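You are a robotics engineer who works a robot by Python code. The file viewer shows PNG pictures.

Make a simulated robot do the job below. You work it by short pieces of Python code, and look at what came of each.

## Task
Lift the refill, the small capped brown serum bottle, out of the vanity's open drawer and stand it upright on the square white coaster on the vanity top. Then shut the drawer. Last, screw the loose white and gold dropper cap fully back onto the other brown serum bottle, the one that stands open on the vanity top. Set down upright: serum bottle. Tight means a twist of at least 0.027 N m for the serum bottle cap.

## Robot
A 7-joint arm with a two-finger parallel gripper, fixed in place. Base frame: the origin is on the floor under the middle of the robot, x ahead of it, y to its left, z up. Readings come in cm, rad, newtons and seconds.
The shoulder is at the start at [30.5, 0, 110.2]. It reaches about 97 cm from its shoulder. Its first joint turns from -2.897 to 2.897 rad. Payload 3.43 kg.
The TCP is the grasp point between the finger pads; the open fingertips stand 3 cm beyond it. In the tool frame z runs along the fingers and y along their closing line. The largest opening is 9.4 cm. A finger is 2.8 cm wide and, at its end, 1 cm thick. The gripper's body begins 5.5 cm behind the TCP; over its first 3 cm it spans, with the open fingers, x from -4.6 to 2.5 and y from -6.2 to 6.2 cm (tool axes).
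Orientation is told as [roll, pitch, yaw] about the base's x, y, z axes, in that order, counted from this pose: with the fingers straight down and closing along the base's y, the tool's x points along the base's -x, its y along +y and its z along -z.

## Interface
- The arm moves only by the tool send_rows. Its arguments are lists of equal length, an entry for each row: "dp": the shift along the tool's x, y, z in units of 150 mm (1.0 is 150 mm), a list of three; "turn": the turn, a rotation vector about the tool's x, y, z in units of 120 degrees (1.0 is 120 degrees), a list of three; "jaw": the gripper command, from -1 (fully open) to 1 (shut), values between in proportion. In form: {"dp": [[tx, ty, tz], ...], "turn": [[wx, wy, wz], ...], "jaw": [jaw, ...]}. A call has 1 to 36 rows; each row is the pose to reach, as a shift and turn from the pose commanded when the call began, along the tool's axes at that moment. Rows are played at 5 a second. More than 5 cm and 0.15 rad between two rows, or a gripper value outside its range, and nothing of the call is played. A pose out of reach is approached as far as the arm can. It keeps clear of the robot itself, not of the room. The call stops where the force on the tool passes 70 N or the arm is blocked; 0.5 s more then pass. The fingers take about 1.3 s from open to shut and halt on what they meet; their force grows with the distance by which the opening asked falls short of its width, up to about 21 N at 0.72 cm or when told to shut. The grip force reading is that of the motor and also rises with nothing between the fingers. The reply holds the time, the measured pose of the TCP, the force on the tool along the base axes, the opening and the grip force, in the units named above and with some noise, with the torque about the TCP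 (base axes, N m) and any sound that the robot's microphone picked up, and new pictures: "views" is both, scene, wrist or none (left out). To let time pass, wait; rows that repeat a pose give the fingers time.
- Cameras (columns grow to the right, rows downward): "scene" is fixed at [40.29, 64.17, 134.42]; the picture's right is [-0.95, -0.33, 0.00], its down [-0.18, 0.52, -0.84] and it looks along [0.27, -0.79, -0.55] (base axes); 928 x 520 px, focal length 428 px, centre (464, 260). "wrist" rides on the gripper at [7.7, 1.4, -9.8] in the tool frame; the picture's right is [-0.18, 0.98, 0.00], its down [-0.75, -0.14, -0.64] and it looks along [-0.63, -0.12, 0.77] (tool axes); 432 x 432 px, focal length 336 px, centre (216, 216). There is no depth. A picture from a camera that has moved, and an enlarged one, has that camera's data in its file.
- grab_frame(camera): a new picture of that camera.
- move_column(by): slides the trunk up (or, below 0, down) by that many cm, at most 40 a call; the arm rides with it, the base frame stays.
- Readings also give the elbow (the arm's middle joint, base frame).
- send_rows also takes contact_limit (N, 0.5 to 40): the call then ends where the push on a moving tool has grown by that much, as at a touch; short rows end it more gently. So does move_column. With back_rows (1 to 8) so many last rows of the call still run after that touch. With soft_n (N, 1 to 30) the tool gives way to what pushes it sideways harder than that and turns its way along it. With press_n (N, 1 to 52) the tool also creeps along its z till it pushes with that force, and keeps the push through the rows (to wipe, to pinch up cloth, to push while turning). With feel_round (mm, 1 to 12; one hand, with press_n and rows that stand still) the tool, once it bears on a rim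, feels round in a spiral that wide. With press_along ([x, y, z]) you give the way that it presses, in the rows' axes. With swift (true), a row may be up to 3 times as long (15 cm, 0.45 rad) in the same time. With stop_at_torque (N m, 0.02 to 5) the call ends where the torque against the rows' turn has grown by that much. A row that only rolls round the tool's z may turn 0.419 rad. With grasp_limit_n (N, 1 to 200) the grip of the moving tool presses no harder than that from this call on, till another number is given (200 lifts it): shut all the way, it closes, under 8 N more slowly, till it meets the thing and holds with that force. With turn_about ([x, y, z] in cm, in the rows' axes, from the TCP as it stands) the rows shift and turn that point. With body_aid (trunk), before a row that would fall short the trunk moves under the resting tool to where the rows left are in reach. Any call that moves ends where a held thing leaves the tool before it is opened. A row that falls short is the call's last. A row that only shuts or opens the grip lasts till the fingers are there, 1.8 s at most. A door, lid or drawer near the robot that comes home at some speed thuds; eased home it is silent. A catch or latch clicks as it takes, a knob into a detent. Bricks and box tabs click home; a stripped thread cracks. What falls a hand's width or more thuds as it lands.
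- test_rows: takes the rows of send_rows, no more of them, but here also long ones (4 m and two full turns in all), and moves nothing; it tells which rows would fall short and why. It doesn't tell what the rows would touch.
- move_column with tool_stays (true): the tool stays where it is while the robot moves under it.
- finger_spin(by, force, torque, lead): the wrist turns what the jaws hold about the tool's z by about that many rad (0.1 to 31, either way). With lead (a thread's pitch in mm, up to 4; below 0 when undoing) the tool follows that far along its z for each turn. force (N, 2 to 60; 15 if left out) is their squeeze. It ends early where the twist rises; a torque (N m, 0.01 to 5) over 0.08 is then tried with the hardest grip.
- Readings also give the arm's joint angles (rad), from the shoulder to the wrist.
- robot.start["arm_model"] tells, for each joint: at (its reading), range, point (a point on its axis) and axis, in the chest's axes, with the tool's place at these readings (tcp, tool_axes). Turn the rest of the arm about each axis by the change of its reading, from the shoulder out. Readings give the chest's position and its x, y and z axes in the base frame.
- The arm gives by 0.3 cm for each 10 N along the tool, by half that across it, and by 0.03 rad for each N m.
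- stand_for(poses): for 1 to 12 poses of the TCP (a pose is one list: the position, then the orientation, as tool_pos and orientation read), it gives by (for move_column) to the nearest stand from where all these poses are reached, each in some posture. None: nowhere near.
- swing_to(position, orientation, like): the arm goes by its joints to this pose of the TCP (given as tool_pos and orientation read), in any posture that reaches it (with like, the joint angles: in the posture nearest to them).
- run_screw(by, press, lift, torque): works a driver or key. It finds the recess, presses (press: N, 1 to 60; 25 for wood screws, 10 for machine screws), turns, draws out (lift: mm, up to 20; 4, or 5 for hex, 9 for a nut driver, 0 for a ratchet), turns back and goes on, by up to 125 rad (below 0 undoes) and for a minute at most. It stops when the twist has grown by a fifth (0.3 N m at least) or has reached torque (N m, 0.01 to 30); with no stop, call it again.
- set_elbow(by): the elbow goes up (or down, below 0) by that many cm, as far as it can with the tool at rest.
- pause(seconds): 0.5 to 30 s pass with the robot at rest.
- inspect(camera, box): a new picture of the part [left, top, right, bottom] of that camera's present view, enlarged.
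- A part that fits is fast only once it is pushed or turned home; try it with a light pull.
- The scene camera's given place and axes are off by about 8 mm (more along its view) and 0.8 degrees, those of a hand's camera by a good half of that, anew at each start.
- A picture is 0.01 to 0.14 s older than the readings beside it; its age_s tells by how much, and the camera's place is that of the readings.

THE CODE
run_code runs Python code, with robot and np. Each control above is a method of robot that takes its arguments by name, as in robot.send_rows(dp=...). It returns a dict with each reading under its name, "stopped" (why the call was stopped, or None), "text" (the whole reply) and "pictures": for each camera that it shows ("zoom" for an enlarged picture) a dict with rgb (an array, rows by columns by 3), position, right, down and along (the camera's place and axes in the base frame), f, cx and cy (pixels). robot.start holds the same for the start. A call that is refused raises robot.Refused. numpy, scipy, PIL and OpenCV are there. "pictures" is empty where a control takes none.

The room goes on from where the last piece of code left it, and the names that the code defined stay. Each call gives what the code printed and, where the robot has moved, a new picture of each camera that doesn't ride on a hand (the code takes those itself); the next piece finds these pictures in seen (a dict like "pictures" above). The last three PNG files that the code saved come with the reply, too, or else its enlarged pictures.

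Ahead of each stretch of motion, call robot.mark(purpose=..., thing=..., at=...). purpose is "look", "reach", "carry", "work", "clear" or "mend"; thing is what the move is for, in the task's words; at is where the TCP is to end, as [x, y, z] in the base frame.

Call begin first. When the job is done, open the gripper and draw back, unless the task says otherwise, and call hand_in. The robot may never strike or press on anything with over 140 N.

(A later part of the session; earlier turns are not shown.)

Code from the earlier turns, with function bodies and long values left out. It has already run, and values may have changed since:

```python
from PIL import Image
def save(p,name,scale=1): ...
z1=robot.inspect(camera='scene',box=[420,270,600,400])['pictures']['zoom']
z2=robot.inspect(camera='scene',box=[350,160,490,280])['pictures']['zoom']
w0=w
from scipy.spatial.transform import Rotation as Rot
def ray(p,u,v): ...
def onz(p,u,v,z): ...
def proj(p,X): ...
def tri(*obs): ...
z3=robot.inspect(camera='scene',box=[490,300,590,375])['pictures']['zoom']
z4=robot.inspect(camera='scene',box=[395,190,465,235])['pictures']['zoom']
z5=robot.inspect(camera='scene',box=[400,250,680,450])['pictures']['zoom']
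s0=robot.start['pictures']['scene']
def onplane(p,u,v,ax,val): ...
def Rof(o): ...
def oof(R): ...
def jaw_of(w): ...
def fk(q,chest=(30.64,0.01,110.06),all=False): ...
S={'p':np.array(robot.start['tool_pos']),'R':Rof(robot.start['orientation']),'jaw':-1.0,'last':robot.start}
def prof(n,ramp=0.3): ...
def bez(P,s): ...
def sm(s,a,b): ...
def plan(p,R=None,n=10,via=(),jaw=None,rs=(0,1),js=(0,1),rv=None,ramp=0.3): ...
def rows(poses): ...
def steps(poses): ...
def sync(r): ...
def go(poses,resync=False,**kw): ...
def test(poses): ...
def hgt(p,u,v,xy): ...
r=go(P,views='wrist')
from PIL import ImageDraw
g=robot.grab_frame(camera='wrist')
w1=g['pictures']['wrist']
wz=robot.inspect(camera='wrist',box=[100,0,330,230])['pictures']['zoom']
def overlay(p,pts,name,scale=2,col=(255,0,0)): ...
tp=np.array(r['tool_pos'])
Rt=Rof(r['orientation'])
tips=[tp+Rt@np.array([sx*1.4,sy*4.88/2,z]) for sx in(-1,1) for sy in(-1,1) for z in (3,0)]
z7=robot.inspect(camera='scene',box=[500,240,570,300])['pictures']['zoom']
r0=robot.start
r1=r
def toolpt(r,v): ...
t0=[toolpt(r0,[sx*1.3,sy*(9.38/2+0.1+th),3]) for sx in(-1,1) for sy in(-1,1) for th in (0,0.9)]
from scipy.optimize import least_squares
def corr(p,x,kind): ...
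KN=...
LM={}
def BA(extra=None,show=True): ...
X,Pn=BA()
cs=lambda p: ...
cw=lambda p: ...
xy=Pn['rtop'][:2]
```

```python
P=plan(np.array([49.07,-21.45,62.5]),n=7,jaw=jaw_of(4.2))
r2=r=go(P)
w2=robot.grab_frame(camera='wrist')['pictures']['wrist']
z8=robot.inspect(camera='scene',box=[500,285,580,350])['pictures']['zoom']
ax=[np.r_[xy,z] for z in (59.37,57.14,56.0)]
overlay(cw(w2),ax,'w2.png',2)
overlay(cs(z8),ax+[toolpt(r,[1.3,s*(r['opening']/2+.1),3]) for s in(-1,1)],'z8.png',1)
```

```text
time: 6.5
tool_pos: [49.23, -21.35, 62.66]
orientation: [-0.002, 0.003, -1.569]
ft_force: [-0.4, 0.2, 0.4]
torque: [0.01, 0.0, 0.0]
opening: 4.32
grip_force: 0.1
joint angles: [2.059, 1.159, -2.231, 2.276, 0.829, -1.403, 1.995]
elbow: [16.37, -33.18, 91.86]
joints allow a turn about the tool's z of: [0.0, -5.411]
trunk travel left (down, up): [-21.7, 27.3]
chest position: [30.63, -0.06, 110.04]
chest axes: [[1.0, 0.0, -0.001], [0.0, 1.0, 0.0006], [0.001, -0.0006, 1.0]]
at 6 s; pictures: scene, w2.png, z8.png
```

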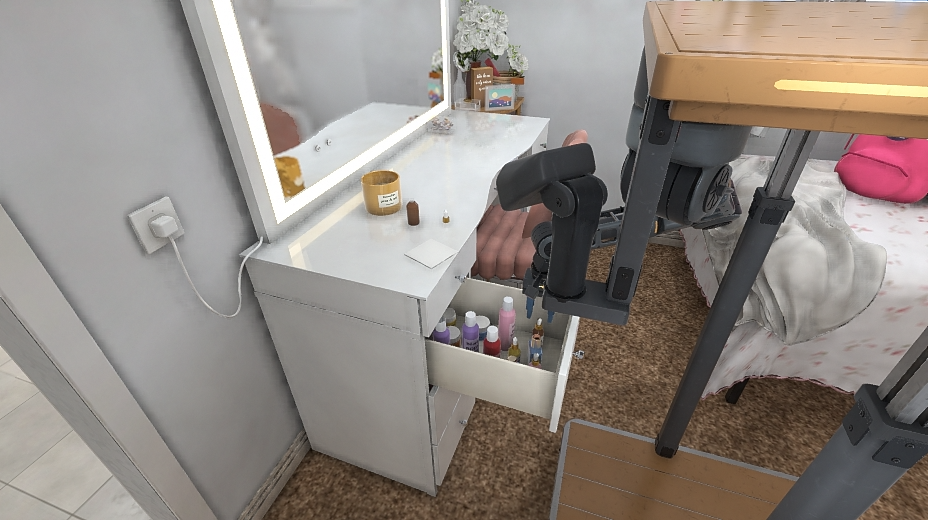

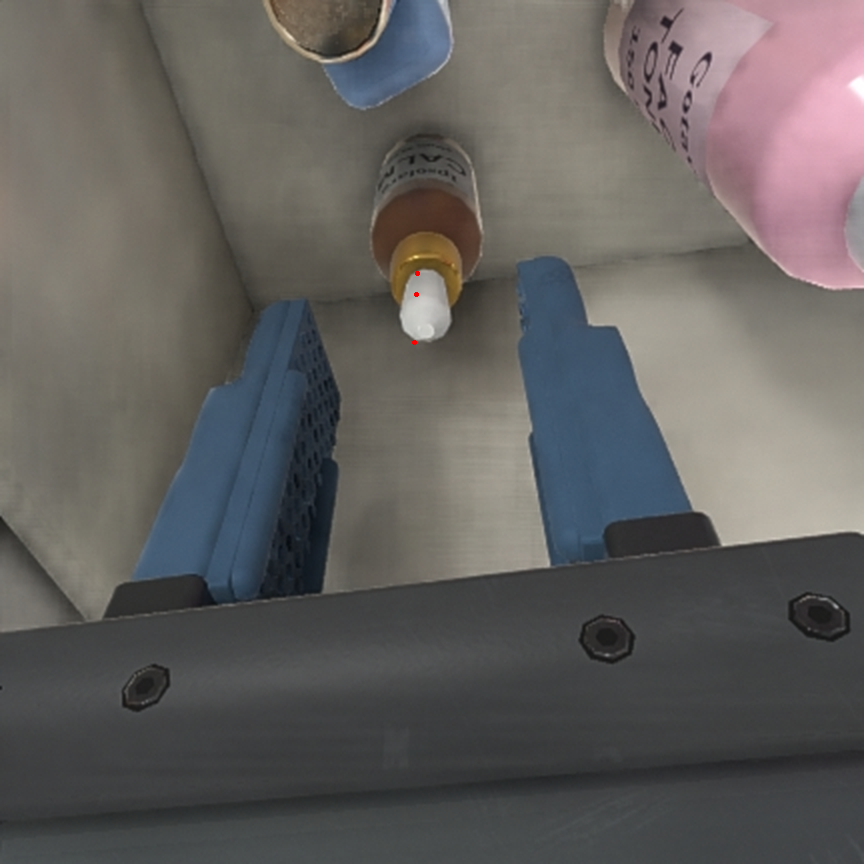

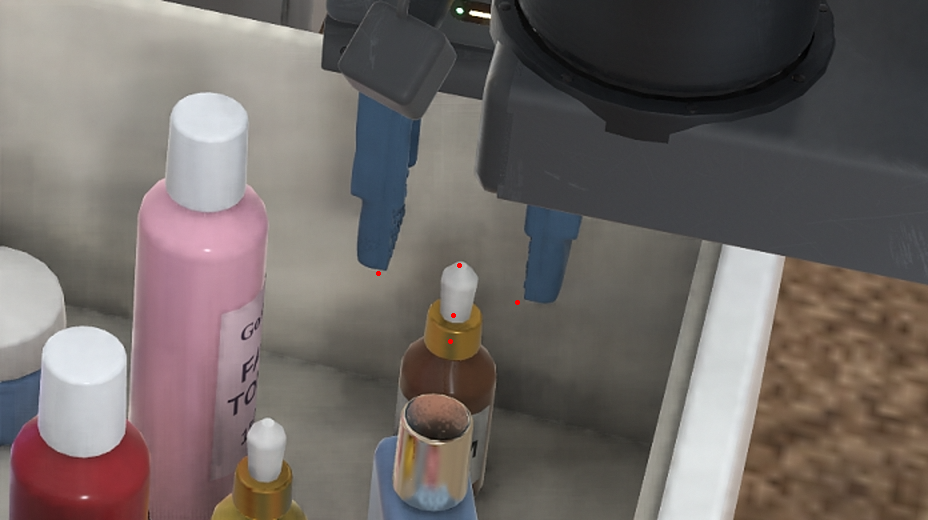

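```python
for rr,ww in((r0,w0),(r0,r0['pictures']['wrist']),(r1,r1['pictures']['wrist']),(r1,w1),(r2,w2)):
    Rr=Rof(rr['orientation']);print(ww['position'],Rr.T@(ww['position']-np.array(rr['tool_pos'])),Rr.T@ww['right'],Rr.T@ww['down'],Rr.T@ww['along'])
wz2=robot.inspect(camera='wrist',box=[140,60,290,210])['pictures']['zoom'];save(wz2,'wz2.png',2);print(wz2['position'])
```

```text
[ 61.55   8.67 123.76] [ 7.742  1.435 -9.695] [-0.183  0.983 -0.001] [-0.753 -0.14  -0.642] [-0.632 -0.117  0.766]
[ 61.55   8.67 123.76] [ 7.742  1.435 -9.695] [-0.183  0.983 -0.001] [-0.753 -0.14  -0.642] [-0.632 -0.117  0.766]
[ 50.66 -14.63  83.14] [ 7.587  1.404 -9.734] [-0.184  0.983  0.   ] [-0.753 -0.141 -0.643] [-0.632 -0.118  0.766]
[ 50.66 -14.63  83.14] [ 7.587  1.404 -9.734] [-0.184  0.983  0.   ] [-0.753 -0.141 -0.643] [-0.632 -0.118  0.766]
[ 50.76 -13.59  72.43] [ 7.787  1.524 -9.75 ] [-0.183  0.983  0.001] [-0.753 -0.14  -0.643] [-0.632 -0.119  0.766]
[ 50.76 -13.59  72.43]
at 6 s; pictures: wz2.png
```

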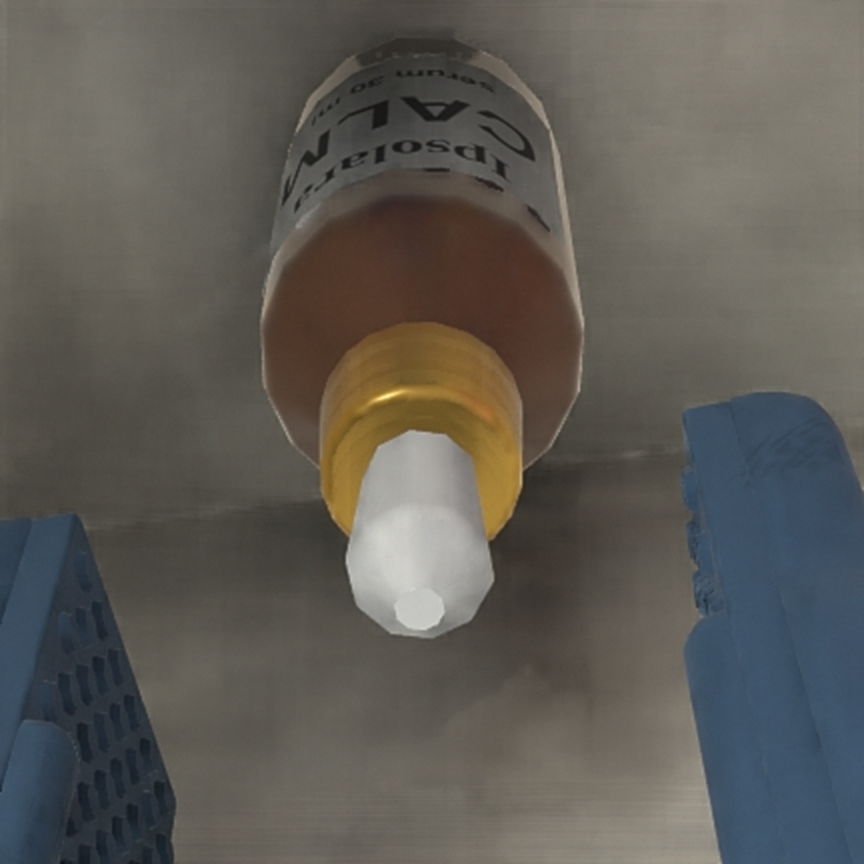

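```python
CAMT=dict(position=np.array([7.71,1.44,-9.75]),right=np.array([-0.1835,0.983,0.0]),down=np.array([-0.753,-0.1405,-0.6428]),along=np.array([-0.632,-0.118,0.766]))
def tcam(p):
    q=dict(p);q.update(CAMT);return corr(q,X,'w')
tt=onz(tcam(wz2),419/2,608/2,62.6-59.3);print('refill top in tool frame',tt)
tgt=S['p']+S['R']@np.array([tt[0]+0.1,tt[1],0]);tgt[2]=59.0;print(tgt)
r=go(plan(tgt,n=7,jaw=jaw_of(3.6)),contact_limit=5)
if not r['stopped']:
    r=go([(S['p'],S['R'],1.0)],grasp_limit_n=16)
r3=r
w3=robot.grab_frame(camera='wrist')['pictures']['wrist'];save(w3,'w3.png',2)
z9=robot.inspect(camera='scene',box=[500,285,580,350])['pictures']['zoom'];save(z9,'z9.png')
```

```text
refill top in tool frame [-0.079  0.068  3.3  ]
[ 49.138 -21.429  59.   ]
time: 8.4
tool_pos: [49.14, -21.45, 59.2]
orientation: [0.004, 0.0, -1.57]
ft_force: [-0.6, -0.2, 0.2]
torque: [0.03, -0.04, 0.0]
opening: 3.6
grip_force: 0.0
joint angles: [2.042, 1.143, -2.297, 2.206, 0.773, -1.325, 2.0]
elbow: [16.9, -32.87, 91.0]
joints allow a turn about the tool's z of: [0.0, -5.411]
trunk travel left (down, up): [-21.7, 27.3]
chest position: [30.64, -0.06, 110.02]
chest axes: [[1.0, 0.0, -0.001], [0.0, 1.0, 0.0006], [0.001, -0.0006, 1.0]]
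time: 9.6
tool_pos: [49.14, -21.46, 59.2]
orientation: [0.001, 0.002, -1.569]
ft_force: [1.3, -1.3, 1.8]
mean force: [0.46, -0.01, 0.52]
torque: [0.06, -0.05, -0.03]
opening: 1.8
grip_force: 14.6
joint angles: [2.04, 1.143, -2.295, 2.204, 0.778, -1.326, 1.998]
elbow: [16.9, -32.87, 91.0]
joints allow a turn about the tool's z of: [0.0, -5.411]
trunk travel left (down, up): [-21.7, 27.3]
chest position: [30.63, -0.06, 110.03]
chest axes: [[1.0, 0.0, -0.001], [0.0, 1.0, 0.0005], [0.001, -0.0005, 1.0]]
at 10 s; pictures: scene, w3.png, z9.png
```

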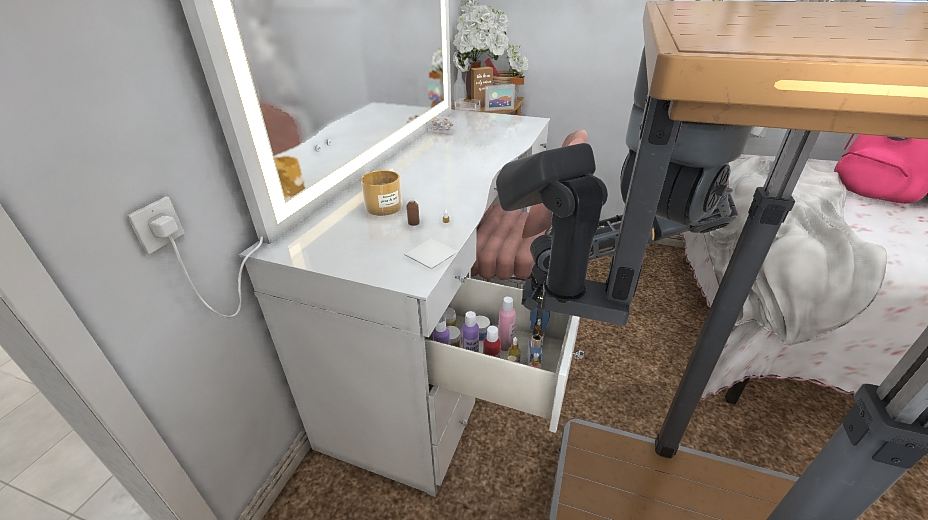

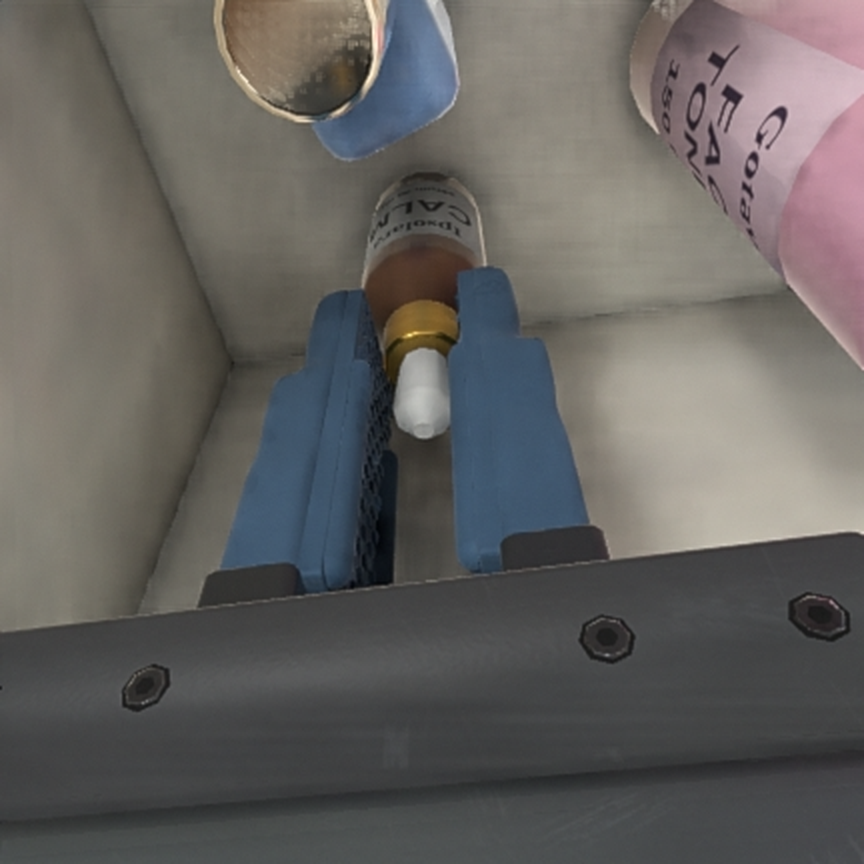

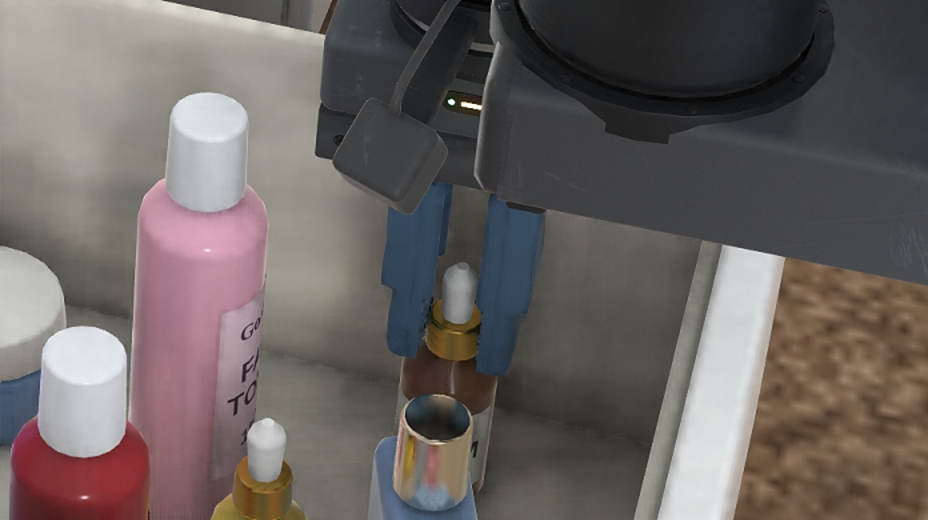

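```python
cc=np.mean([Pn['c%d'%i] for i in range(4)],axis=0);print(cc)
P=plan(np.array([cc[0],cc[1],92.0]),Rof([0,0,-1.15]),n=24,via=[(49.1,-21.0,76),(47,-22.5,86),(56,-30,103),(cc[0],cc[1],101)],rs=(0.3,0.95))
for p,_,_ in P: print(p,round(float(np.linalg.norm(p+np.array([0,0,20.5])-np.array([30.5,0,110.2]))),1))
test(P)
```

```text
[ 74.756 -12.506  80.332]
[ 49.138 -21.424  59.204] 41.7
[ 49.133 -21.407  59.979] 41.1
[ 49.118 -21.384  61.415] 40.0
[ 49.086 -21.375  63.496] 38.6
[ 49.045 -21.41   66.138] 36.8
[ 49.033 -21.523  69.199] 35.0
[ 49.117 -21.73   72.495] 33.4
[ 49.371 -22.012  75.835] 32.1
[ 49.862 -22.329  79.145] 31.4
[ 50.652 -22.631  82.398] 31.2
[ 51.796 -22.849  85.55 ] 31.5
[ 53.331 -22.907  88.538] 32.4
[ 55.273 -22.724  91.272] 33.7
[ 57.595 -22.231  93.645] 35.3
[ 60.23  -21.388  95.546] 37.1
[ 63.069 -20.196  96.882] 39.0
[ 65.988 -18.695  97.582] 40.9
[ 68.81  -16.993  97.597] 42.6
[ 71.265 -15.307  96.936] 44.1
[ 73.12  -13.892  95.728] 45.2
[ 74.231 -12.972  94.253] 45.8
[ 74.668 -12.587  92.957] 46.0
[ 74.753 -12.51   92.198] 46.1
[ 74.756 -12.506  92.   ] 46.0
(np.float64(3.36), np.float64(0.054))
every row is in reach
at 10 s; pictures: scene
```

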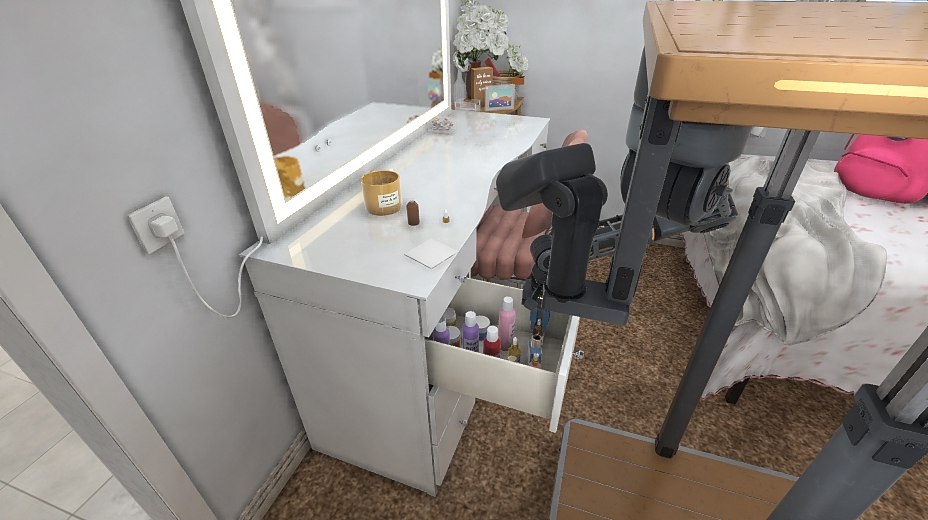

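```python
robot.mark(purpose='carry',thing='refill serum bottle',at=[float(cc[0]),float(cc[1]),89.5])
r4=r=go(P)
w4=robot.grab_frame(camera='wrist')['pictures']['wrist']
cor=[Pn['c%d'%i] for i in range(4)]+[cc]
overlay(cw(w4),cor,'w4.png',2)
z10=robot.inspect(camera='scene',box=[380,190,490,275])['pictures']['zoom']
overlay(cs(z10),cor+[toolpt(r,[1.3,s*(r['opening']/2+.1),3]) for s in(-1,1)]+[toolpt(r,[0,0,9.2])],'z10.png',1)
```

```text
time: 14.6
tool_pos: [74.68, -12.23, 92.23]
orientation: [0.0, 0.001, -1.149]
ft_force: [-1.0, -0.9, -0.7]
torque: [-0.02, 0.0, -0.03]
opening: 1.8
grip_force: 13.9
joint angles: [1.22, 1.602, -1.518, 2.066, 1.62, -1.6, 1.997]
elbow: [47.87, -36.36, 111.96]
joints allow a turn about the tool's z of: [1.047, -4.887]
trunk travel left (down, up): [-21.7, 27.3]
chest position: [30.71, -0.09, 110.18]
chest axes: [[1.0, 0.0001, -0.0015], [-0.0001, 1.0, 0.0005], [0.0015, -0.0005, 1.0]]
at 15 s; pictures: scene, w4.png, z10.png
```

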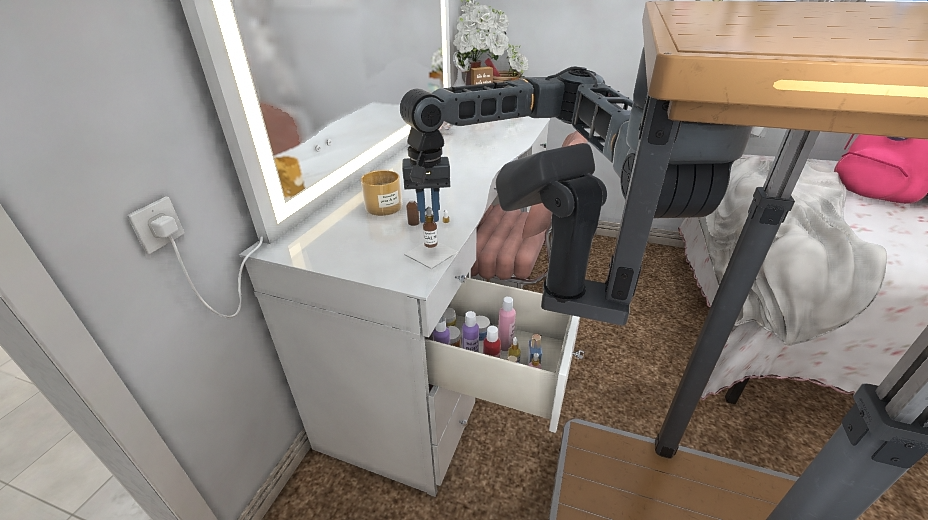

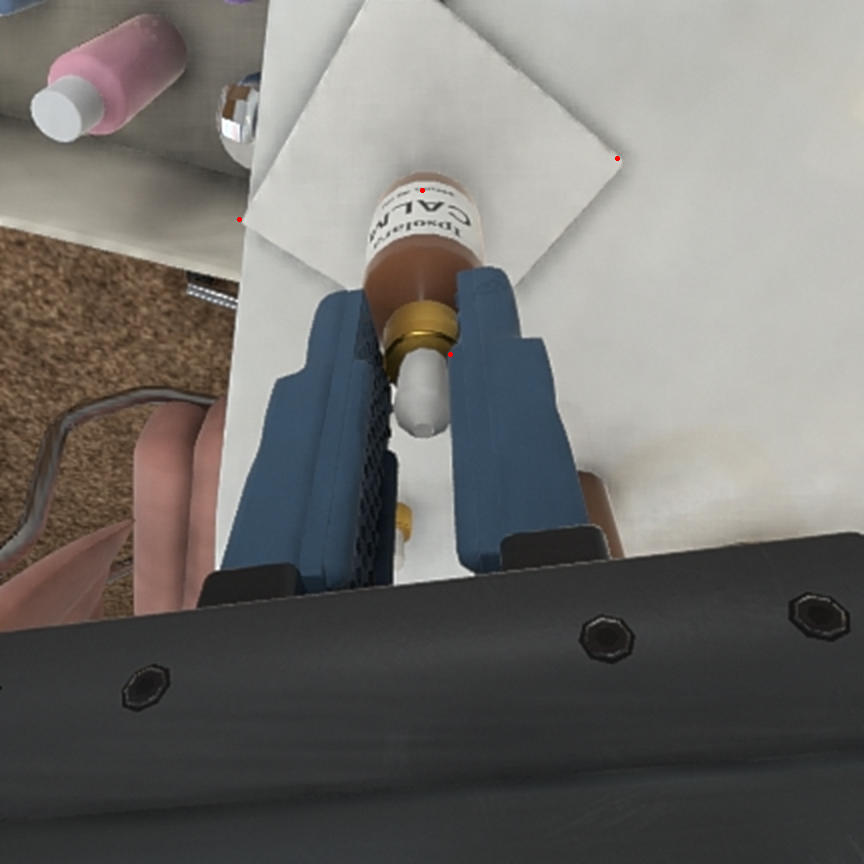

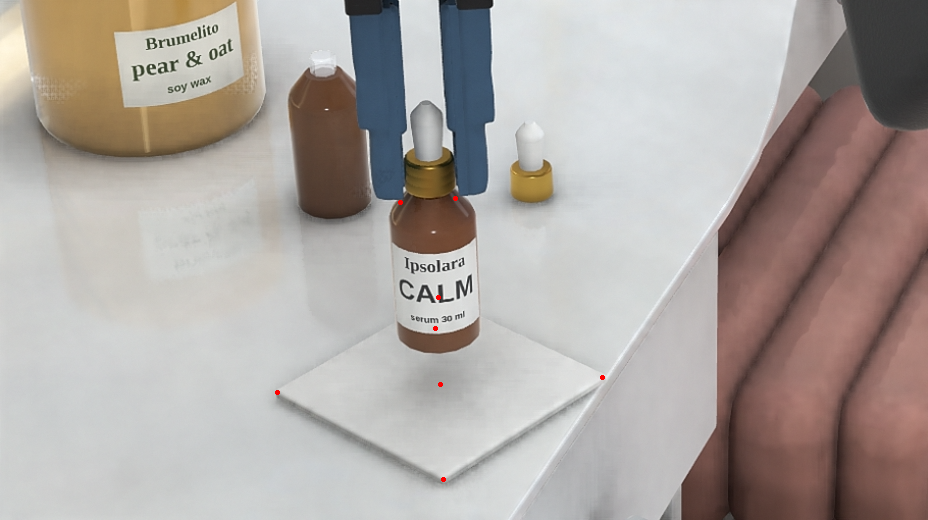

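```python
zs=[91.8,91.4,91.0,90.6,90.3,90.05,89.85,89.7,89.55,89.4,89.25,89.1,88.95]
r5=r=go([(np.array([cc[0],cc[1],z]),S['R'],1.0) for z in zs],contact_limit=2.5)
w5=robot.grab_frame(camera='wrist')['pictures']['wrist'];save(w5,'w5.png',2)
z11=robot.inspect(camera='scene',box=[380,190,490,275])['pictures']['zoom'];save(z11,'z11.png')
```

```text
time: 16.8
tool_pos: [74.63, -12.31, 90.11]
orientation: [0.0, -0.001, -1.149]
ft_force: [0.4, 0.2, 0.4]
torque: [-0.02, -0.02, 0.0]
opening: 1.8
grip_force: 14.1
joint angles: [1.222, 1.569, -1.553, 2.07, 1.574, -1.587, 1.998]
elbow: [48.31, -36.02, 110.23]
joints allow a turn about the tool's z of: [0.873, -4.887]
trunk travel left (down, up): [-21.7, 27.3]
chest position: [30.7, -0.1, 110.18]
chest axes: [[1.0, 0.0, -0.0015], [0.0, 1.0, 0.0005], [0.0015, -0.0005, 1.0]]
stopped in row 9: the force on the tool changed by as much as was asked; the commanded pose now lies on the row's line, as far along as the tool got
at 17 s; pictures: scene, w5.png, z11.png
```

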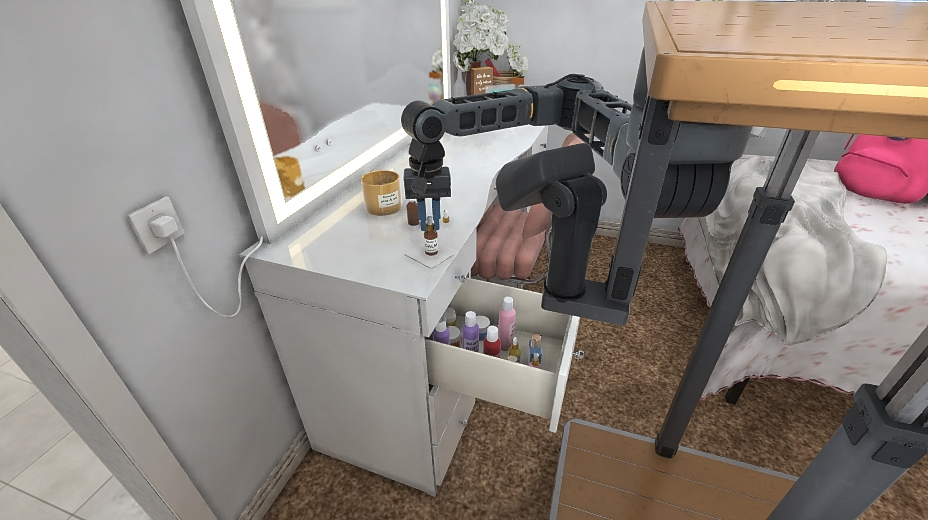

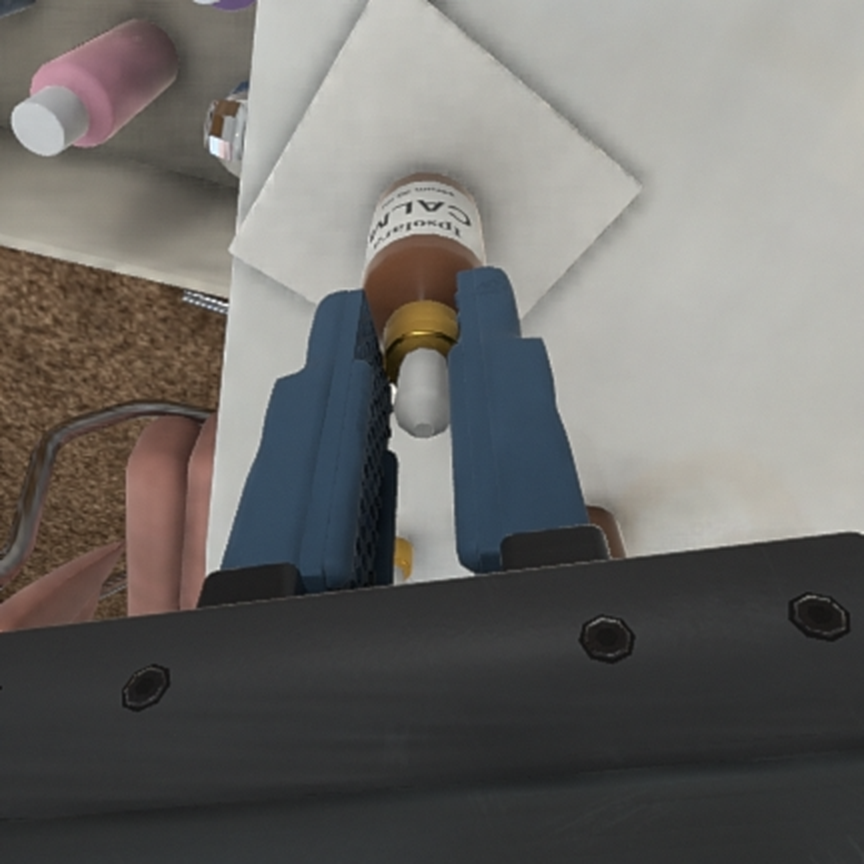

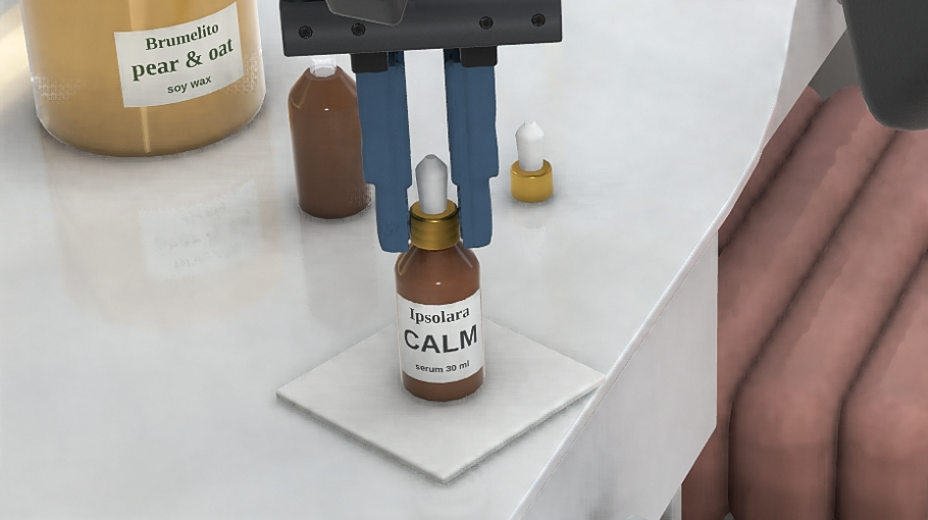

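```python
def pushpose(xc,y,zc,th):
    # front tip edge (tool x=-1.35, z=3) at (xc,y,zc)
    R=Rof([0,-th,0]);return np.array([xc,y,zc])-R@np.array([-1.35,0,3]),R
def wd(P,sz=110.2): return [round(float(np.linalg.norm(p-20.5*R[:,2]-np.array([30.5,0,sz]))),1) for p,R,_ in P]
S['p']=np.array([cc[0],cc[1],90.0]);S['R']=Rof([0,0,-1.15])
for y,th in((-20,0.25),(-20,0.45),(-22,0.7),(-17,0.3)):
    pp,RR=pushpose(37.5,y,63.5,th)
    P=plan(pp,RR,n=24,via=[(cc[0],cc[1],104),(60,-24,98),(40,-30,86),(pp[0]-2,y-3,78)],rs=(0.15,0.95))
    pe,Re=pushpose(69,y,63.5,0.8)
    print(y,th,min(wd(P)));test(P+[(pe,Re,1)])
```

```text
-20 0.25 26.1
(np.float64(30.49), np.float64(0.55))
would fall short: row 13, 14, 15, 16, 17, 18, 19, 20, 21, 22, 23, 24, 25 (row 13: joint 4 at its end (1 is at the shoulder); short by 3.5 cm and 0.122 rad; another posture of the arm reaches the last pose; with body_aid the robot looks for a place from which the rows are in reach)
-20 0.45 25.1
(np.float64(30.94), np.float64(0.35))
would fall short: row 12, 13, 14, 15, 16, 17, 18, 19, 20, 21, 22, 23, 24, 25 (row 12: joint 4 at its end (1 is at the shoulder); short by 3.1 cm and 0.105 rad; another posture of the arm reaches the last pose; with body_aid the robot looks for a place from which the rows are in reach)
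-22 0.7 24.6
(np.float64(31.37), np.float64(0.137))
would fall short: row 11, 12, 13, 14, 15, 16, 17, 18, 19, 20, 21, 22, 23, 24, 25 (row 11: joint 4 at its end (1 is at the shoulder); short by 1.3 cm and 0.035 rad; another posture of the arm reaches the last pose; with body_aid the robot looks for a place from which the rows are in reach)
-17 0.3 24.4
(np.float64(30.61), np.float64(0.5))
would fall short: row 12, 13, 14, 15, 16, 17, 18, 19, 20, 21, 22, 23, 24, 25 (row 12: joint 4 at its end (1 is at the shoulder); short by 2.0 cm and 0.07 rad; another posture of the arm reaches the last pose; with body_aid the robot looks for a place from which the rows are in reach)
at 17 s; pictures: scene
```

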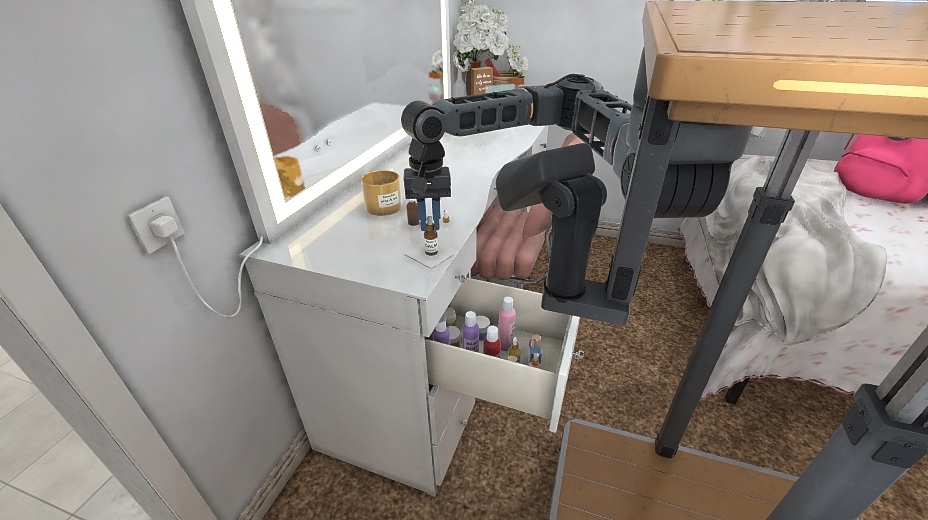

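```python
robot.mark(purpose='clear',thing='refill serum bottle',at=[float(cc[0]),float(cc[1]),102.0])
r=go([(S['p'],S['R'],jaw_of(5.0))])
r6=r=robot.move_column(by=12);print(r['text']);sync(r)
w6=robot.grab_frame(camera='wrist')['pictures']['wrist'];overlay(cw(w6),cor,'w6.png',2)
z12=robot.inspect(camera='scene',box=[380,190,490,275])['pictures']['zoom'];save(z12,'z12.png')
```

```text
time: 17.6
tool_pos: [74.52, -12.39, 90.17]
orientation: [0.0, 0.001, -1.149]
ft_force: [-0.5, 0.0, 0.7]
mean force: [0.06, -0.2, 0.02]
torque: [-0.01, 0.0, -0.01]
opening: 5.02
grip_force: 0.0
joint angles: [1.222, 1.569, -1.553, 2.07, 1.576, -1.587, 1.995]
elbow: [48.16, -36.25, 110.25]
joints allow a turn about the tool's z of: [0.873, -4.887]
trunk travel left (down, up): [-21.7, 27.3]
chest position: [30.7, -0.1, 110.18]
chest axes: [[1.0, 0.0, -0.0015], [0.0, 1.0, 0.0005], [0.0015, -0.0005, 1.0]]
time: 19.6
tool_pos: [74.77, -12.39, 102.1]
orientation: [0.0, 0.001, -1.149]
ft_force: [-0.6, 0.4, 0.0]
torque: [0.02, 0.0, 0.01]
opening: 5.02
grip_force: 0.1
joint angles: [1.222, 1.569, -1.553, 2.07, 1.576, -1.587, 1.997]
elbow: [47.8, -36.6, 122.39]
trunk travel left (down, up): [-33.7, 15.3]
chest position: [30.75, -0.16, 122.14]
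chest axes: [[1.0, 0.0, -0.0015], [0.0, 1.0, 0.0005], [0.0015, -0.0005, 1.0]]
at 20 s; pictures: scene, w6.png, z12.png
```

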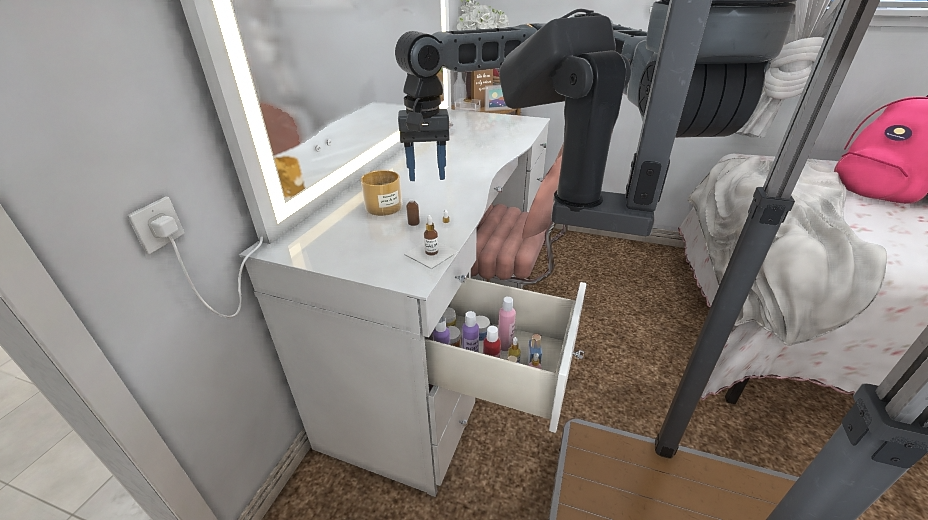

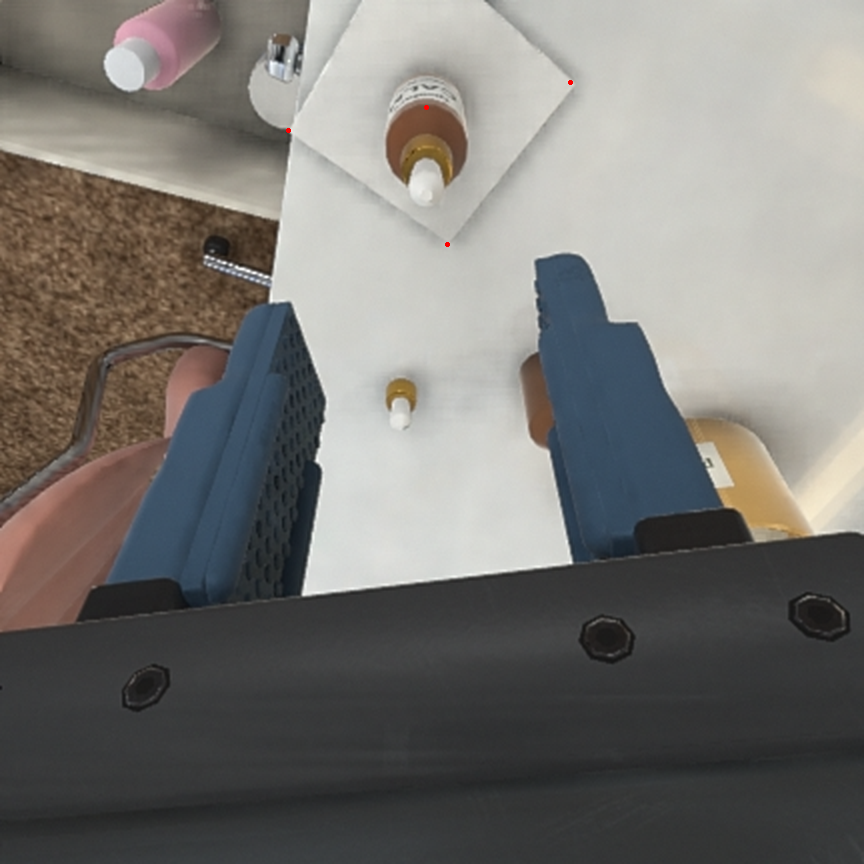

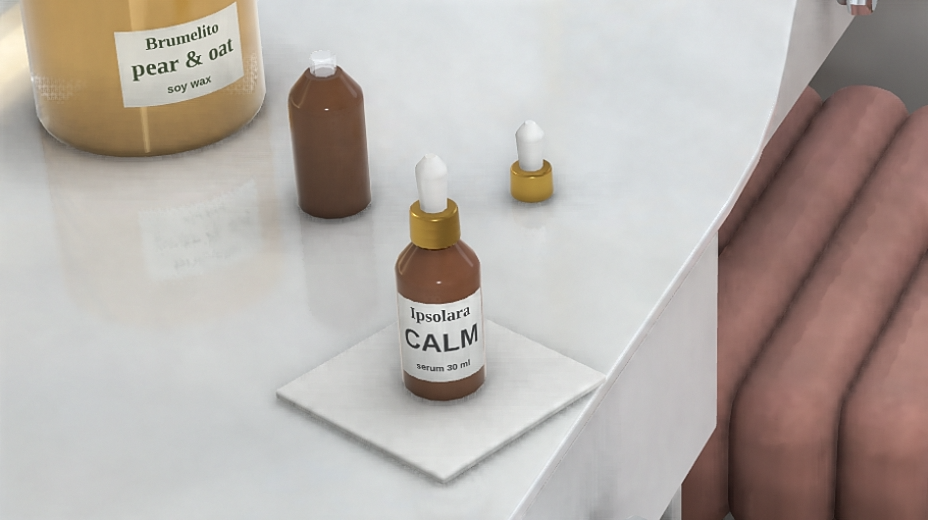

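```python
wz6=robot.inspect(camera='wrist',box=[165,165,237,237])['pictures']['zoom'];save(wz6,'wz6.png',2)
z13=robot.inspect(camera='scene',box=[410,265,620,440])['pictures']['zoom'];save(z13,'z13.png')
z14=robot.inspect(camera='scene',box=[390,135,470,195])['pictures']['zoom'];overlay(cs(z14),[toolpt(r,[1.3,s*(r['opening']/2+.1),3]) for s in(-1,1)],'z14.png',1)
for y,th in((-19,0.25),(-19,0.45),(-19,0.7)):
    pp,RR=pushpose(37.3,y,63.5,th)
    P=plan(pp,RR,n=21,via=[(60,-17,99),(44,-24,80),(pp[0]-4,y-1,76)],rs=(0.05,0.95),jaw=jaw_of(1.5))
    pe,Re=pushpose(69,y,63.5,0.8)
    print(y,th,min(wd(P,122.2)),steps(P));test(P+[(pe,Re,1)])
for p,R,_ in P: print(p+3*R[:,2])
```

```text
-19 0.25 29.0 (np.float64(3.66), np.float64(0.124))
(np.float64(30.69), np.float64(0.55))
would fall short: row 11, 12, 13, 14, 15, 16, 17, 18, 19, 20, 21, 22 (row 11: joint 4 at its end (1 is at the shoulder); short by 3.7 cm and 0.122 rad; another posture of the arm reaches the last pose; with body_aid the robot looks for a place from which the rows are in reach)
-19 0.45 27.7 (np.float64(3.71), np.float64(0.129))
(np.float64(31.14), np.float64(0.35))
would fall short: row 9, 10, 11, 12, 13, 14, 15, 16, 17, 18, 19, 20, 21, 22 (row 9: joint 4 at its end (1 is at the shoulder); short by 0.8 cm and 0.017 rad; another posture of the arm reaches the last pose; with body_aid the robot looks for a place from which the rows are in reach)
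-19 0.7 26.6 (np.float64(3.76), np.float64(0.14))
(np.float64(31.57), np.float64(0.14))
would fall short: row 9, 10, 11, 12, 13, 14, 15, 16, 17, 18, 19, 20, 21, 22 (row 9: joint 4 at its end (1 is at the shoulder); short by 3.3 cm and 0.122 rad; another posture of the arm reaches the last pose; with body_aid the robot looks for a place from which the rows are in reach)
[ 74.516 -12.466  99.045]
[ 73.566 -12.767  98.81 ]
[ 71.859 -13.319  98.278]
[ 69.512 -14.105  97.34 ]
[ 66.74  -15.067  95.961]
[ 63.783 -16.105  94.221]
[ 60.855 -17.113  92.277]
[ 58.017 -18.038  90.226]
[ 55.243 -18.857  88.102]
[ 52.514 -19.553  85.923]
[ 49.811 -20.107  83.698]
[ 47.125 -20.507  81.421]
[ 44.46  -20.737  79.076]
[ 41.844 -20.785  76.625]
[ 39.355 -20.631  73.999]
[ 37.24  -20.27   71.161]
[ 35.941 -19.786  68.254]
[ 35.641 -19.367  65.674]
[ 35.899 -19.126  63.848]
[ 36.181 -19.023  62.878]
[ 36.267 -19.     62.63 ]
at 20 s; pictures: scene, wz6.png, z13.png, z14.png
```

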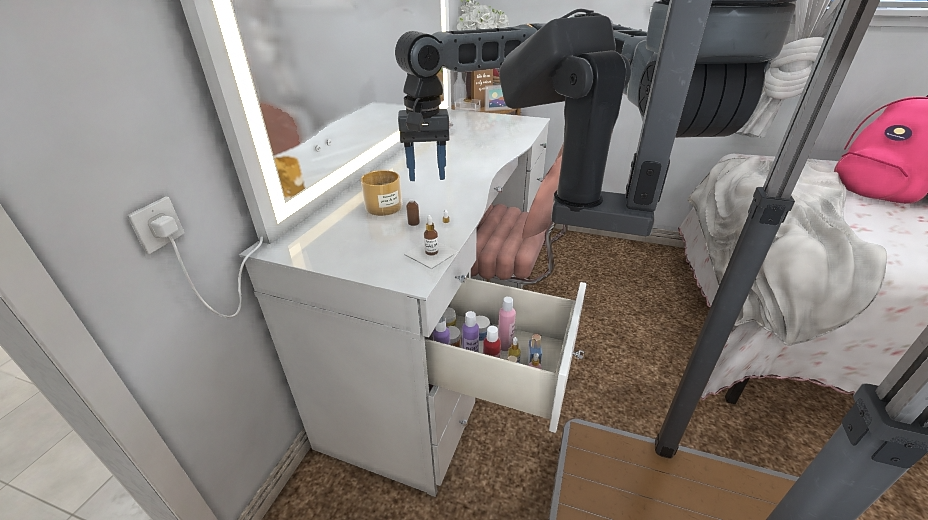

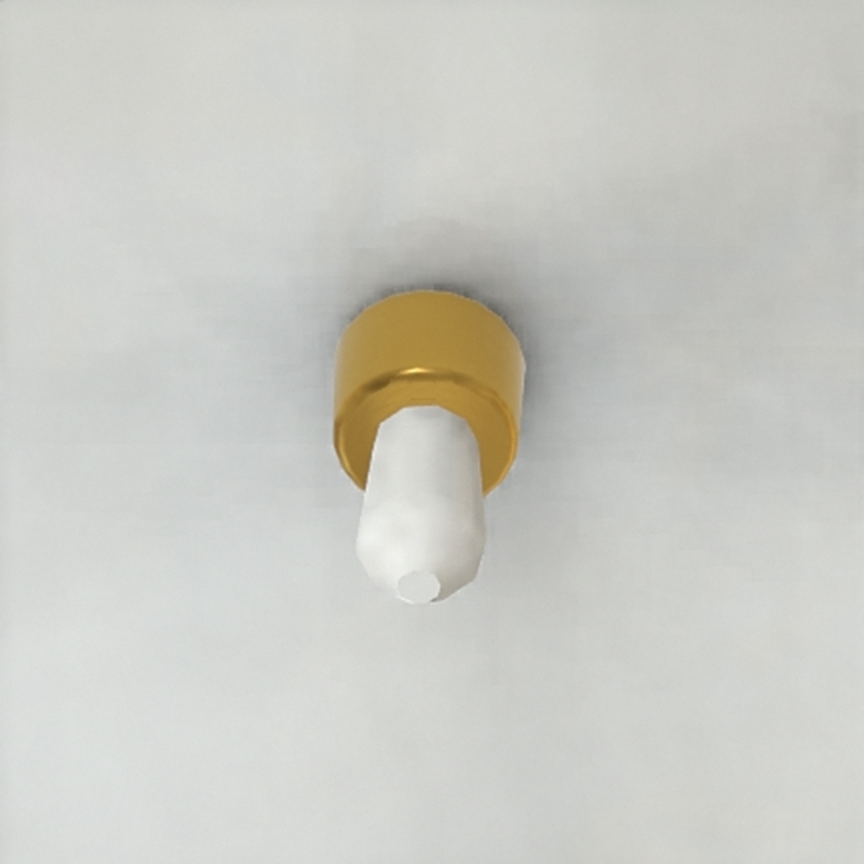

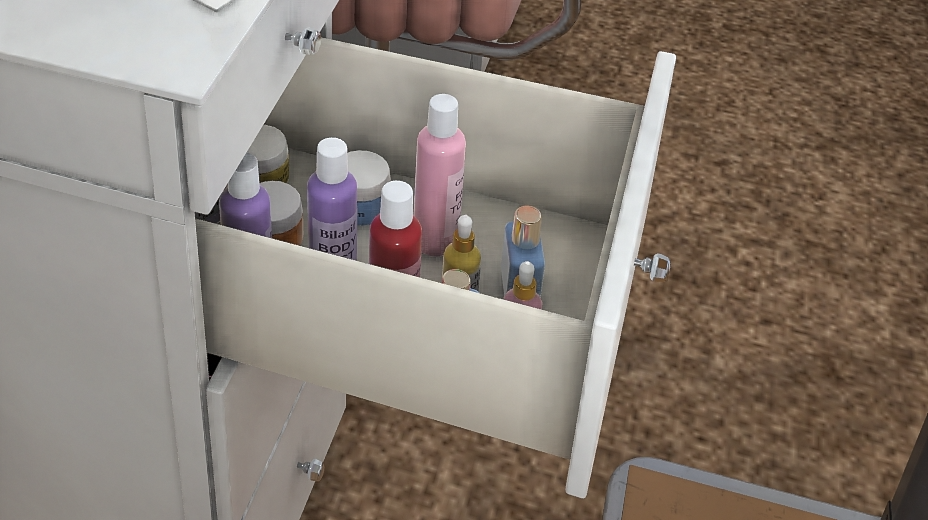

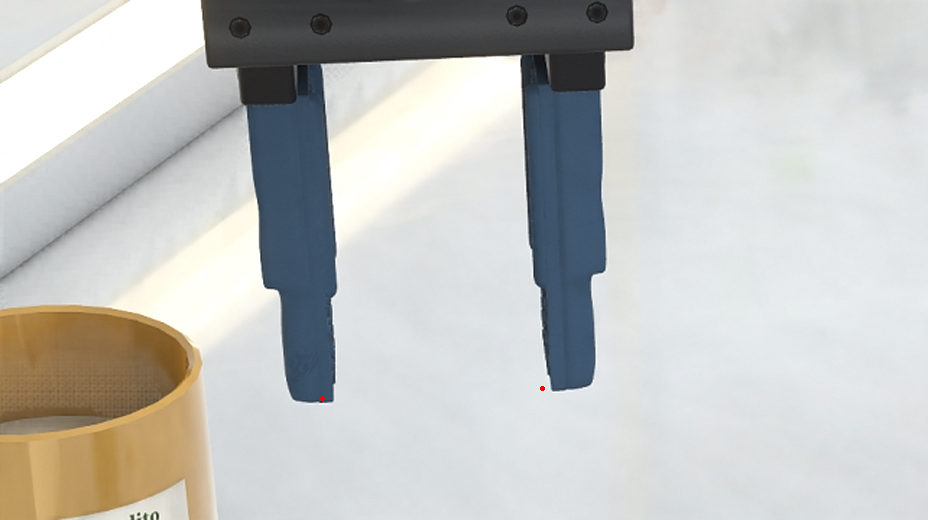

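```python
c13=cs(z13)
print('panel outer',onplane(c13,676,54,0,39.35),onplane(c13,616,329,0,39.35),onz(c13,676,54,67.5),onz(c13,616,329,67.5),onplane(c13,586,498,1,2.3),'knob',onplane(c13,660,266,1,-13.7))
print('top drawer front',onplane(c13,202,215,1,2.4),onplane(c13,189,211,1,2.4),'lower drawer',onplane(c13,220,392,1,2.4),onplane(c13,208,389,1,2.4))
def toDrawer(y,th,n=22):
    pp,RR=pushpose(37.3,y,63.5,th)
    P=plan(pp,RR,n=n,via=[(60,-20,101),(57,-25,76),(44,-23,76),(pp[0]-3,y-0.5,78)],jaw=jaw_of(1.6))
    ss=prof(n)
    return [(p,Rot.from_euler('y',-th*sm(s,0.6,1.0)).as_matrix()@Rof([0,0,-1.149*(1-sm(s,0.02,0.9))]),j) for (p,R,j),s in zip(P,ss)]
for y,th in((-19,0.25),(-19,0.6),(-19,0.4)):
    P=toDrawer(y,th)
    pe,Re=pushpose(69,y,63.5,0.8)
    print(y,th,min(wd(P,122.2)),steps(P));test(P+[(pe,Re,1)])
for p,R,_ in P: print(p+3*R[:,2])
```

```text
panel outer [39.35  -8.679 82.464] [ 39.35  -85.18  -29.654] [ 39.028 -29.446  67.5  ] [40.019  3.001 67.5  ] [39.917  2.3   47.6  ] knob [ 37.399 -13.7    57.598]
top drawer front [70.389  2.4   68.347] [71.423  2.4   68.442] lower drawer [70.024  2.4   48.333] [71.095  2.4   48.292]
-19 0.25 34.5 (np.float64(3.54), np.float64(0.118))
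(np.float64(30.69), np.float64(0.55))
would fall short: row 16, 17, 18, 19, 20, 21, 22, 23 (row 16: the arm would meet the robot's body; short by 2.1 cm and 0.052 rad; another posture of the arm reaches the last pose; with body_aid the robot looks for a place from which the rows are in reach)
-19 0.6 34.3 (np.float64(3.61), np.float64(0.145))
(np.float64(31.42), np.float64(0.2))
would fall short: row 16, 17, 18, 19, 20, 21, 22, 23 (row 16: the arm would meet the robot's body; short by 3.6 cm and 0.14 rad; another posture of the arm reaches the last pose; with body_aid the robot looks for a place from which the rows are in reach)
-19 0.4 34.4 (np.float64(3.57), np.float64(0.118))
(np.float64(31.04), np.float64(0.4))
would fall short: row 16, 17, 18, 19, 20, 21, 22, 23 (row 16: the arm would meet the robot's body; short by 3.6 cm and 0.105 rad; another posture of the arm reaches the last pose; with body_aid the robot looks for a place from which the rows are in reach)
[ 74.556 -12.501  99.082]
[ 73.749 -12.922  98.976]
[ 72.299 -13.7    98.628]
[ 70.316 -14.794  97.813]
[ 68.023 -16.085  96.368]
[ 65.645 -17.409  94.332]
[ 63.328 -18.626  91.923]
[ 61.087 -19.675  89.354]
[ 58.843 -20.555  86.725]
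[ 56.519 -21.259  84.113]
[ 54.047 -21.773  81.594]
[ 51.381 -22.076  79.246]
[ 48.516 -22.149  77.141]
[ 45.58  -21.98   75.314]
[ 42.637 -21.576  73.73 ]
[ 39.764 -20.958  72.208]
[ 37.285 -20.208  70.396]
[ 35.866 -19.553  68.036]
[ 35.622 -19.2    65.734]
[ 35.817 -19.058  64.09 ]
[ 36.002 -19.01   63.203]
[ 36.057 -19.     62.974]
at 20 s; pictures: scene
```

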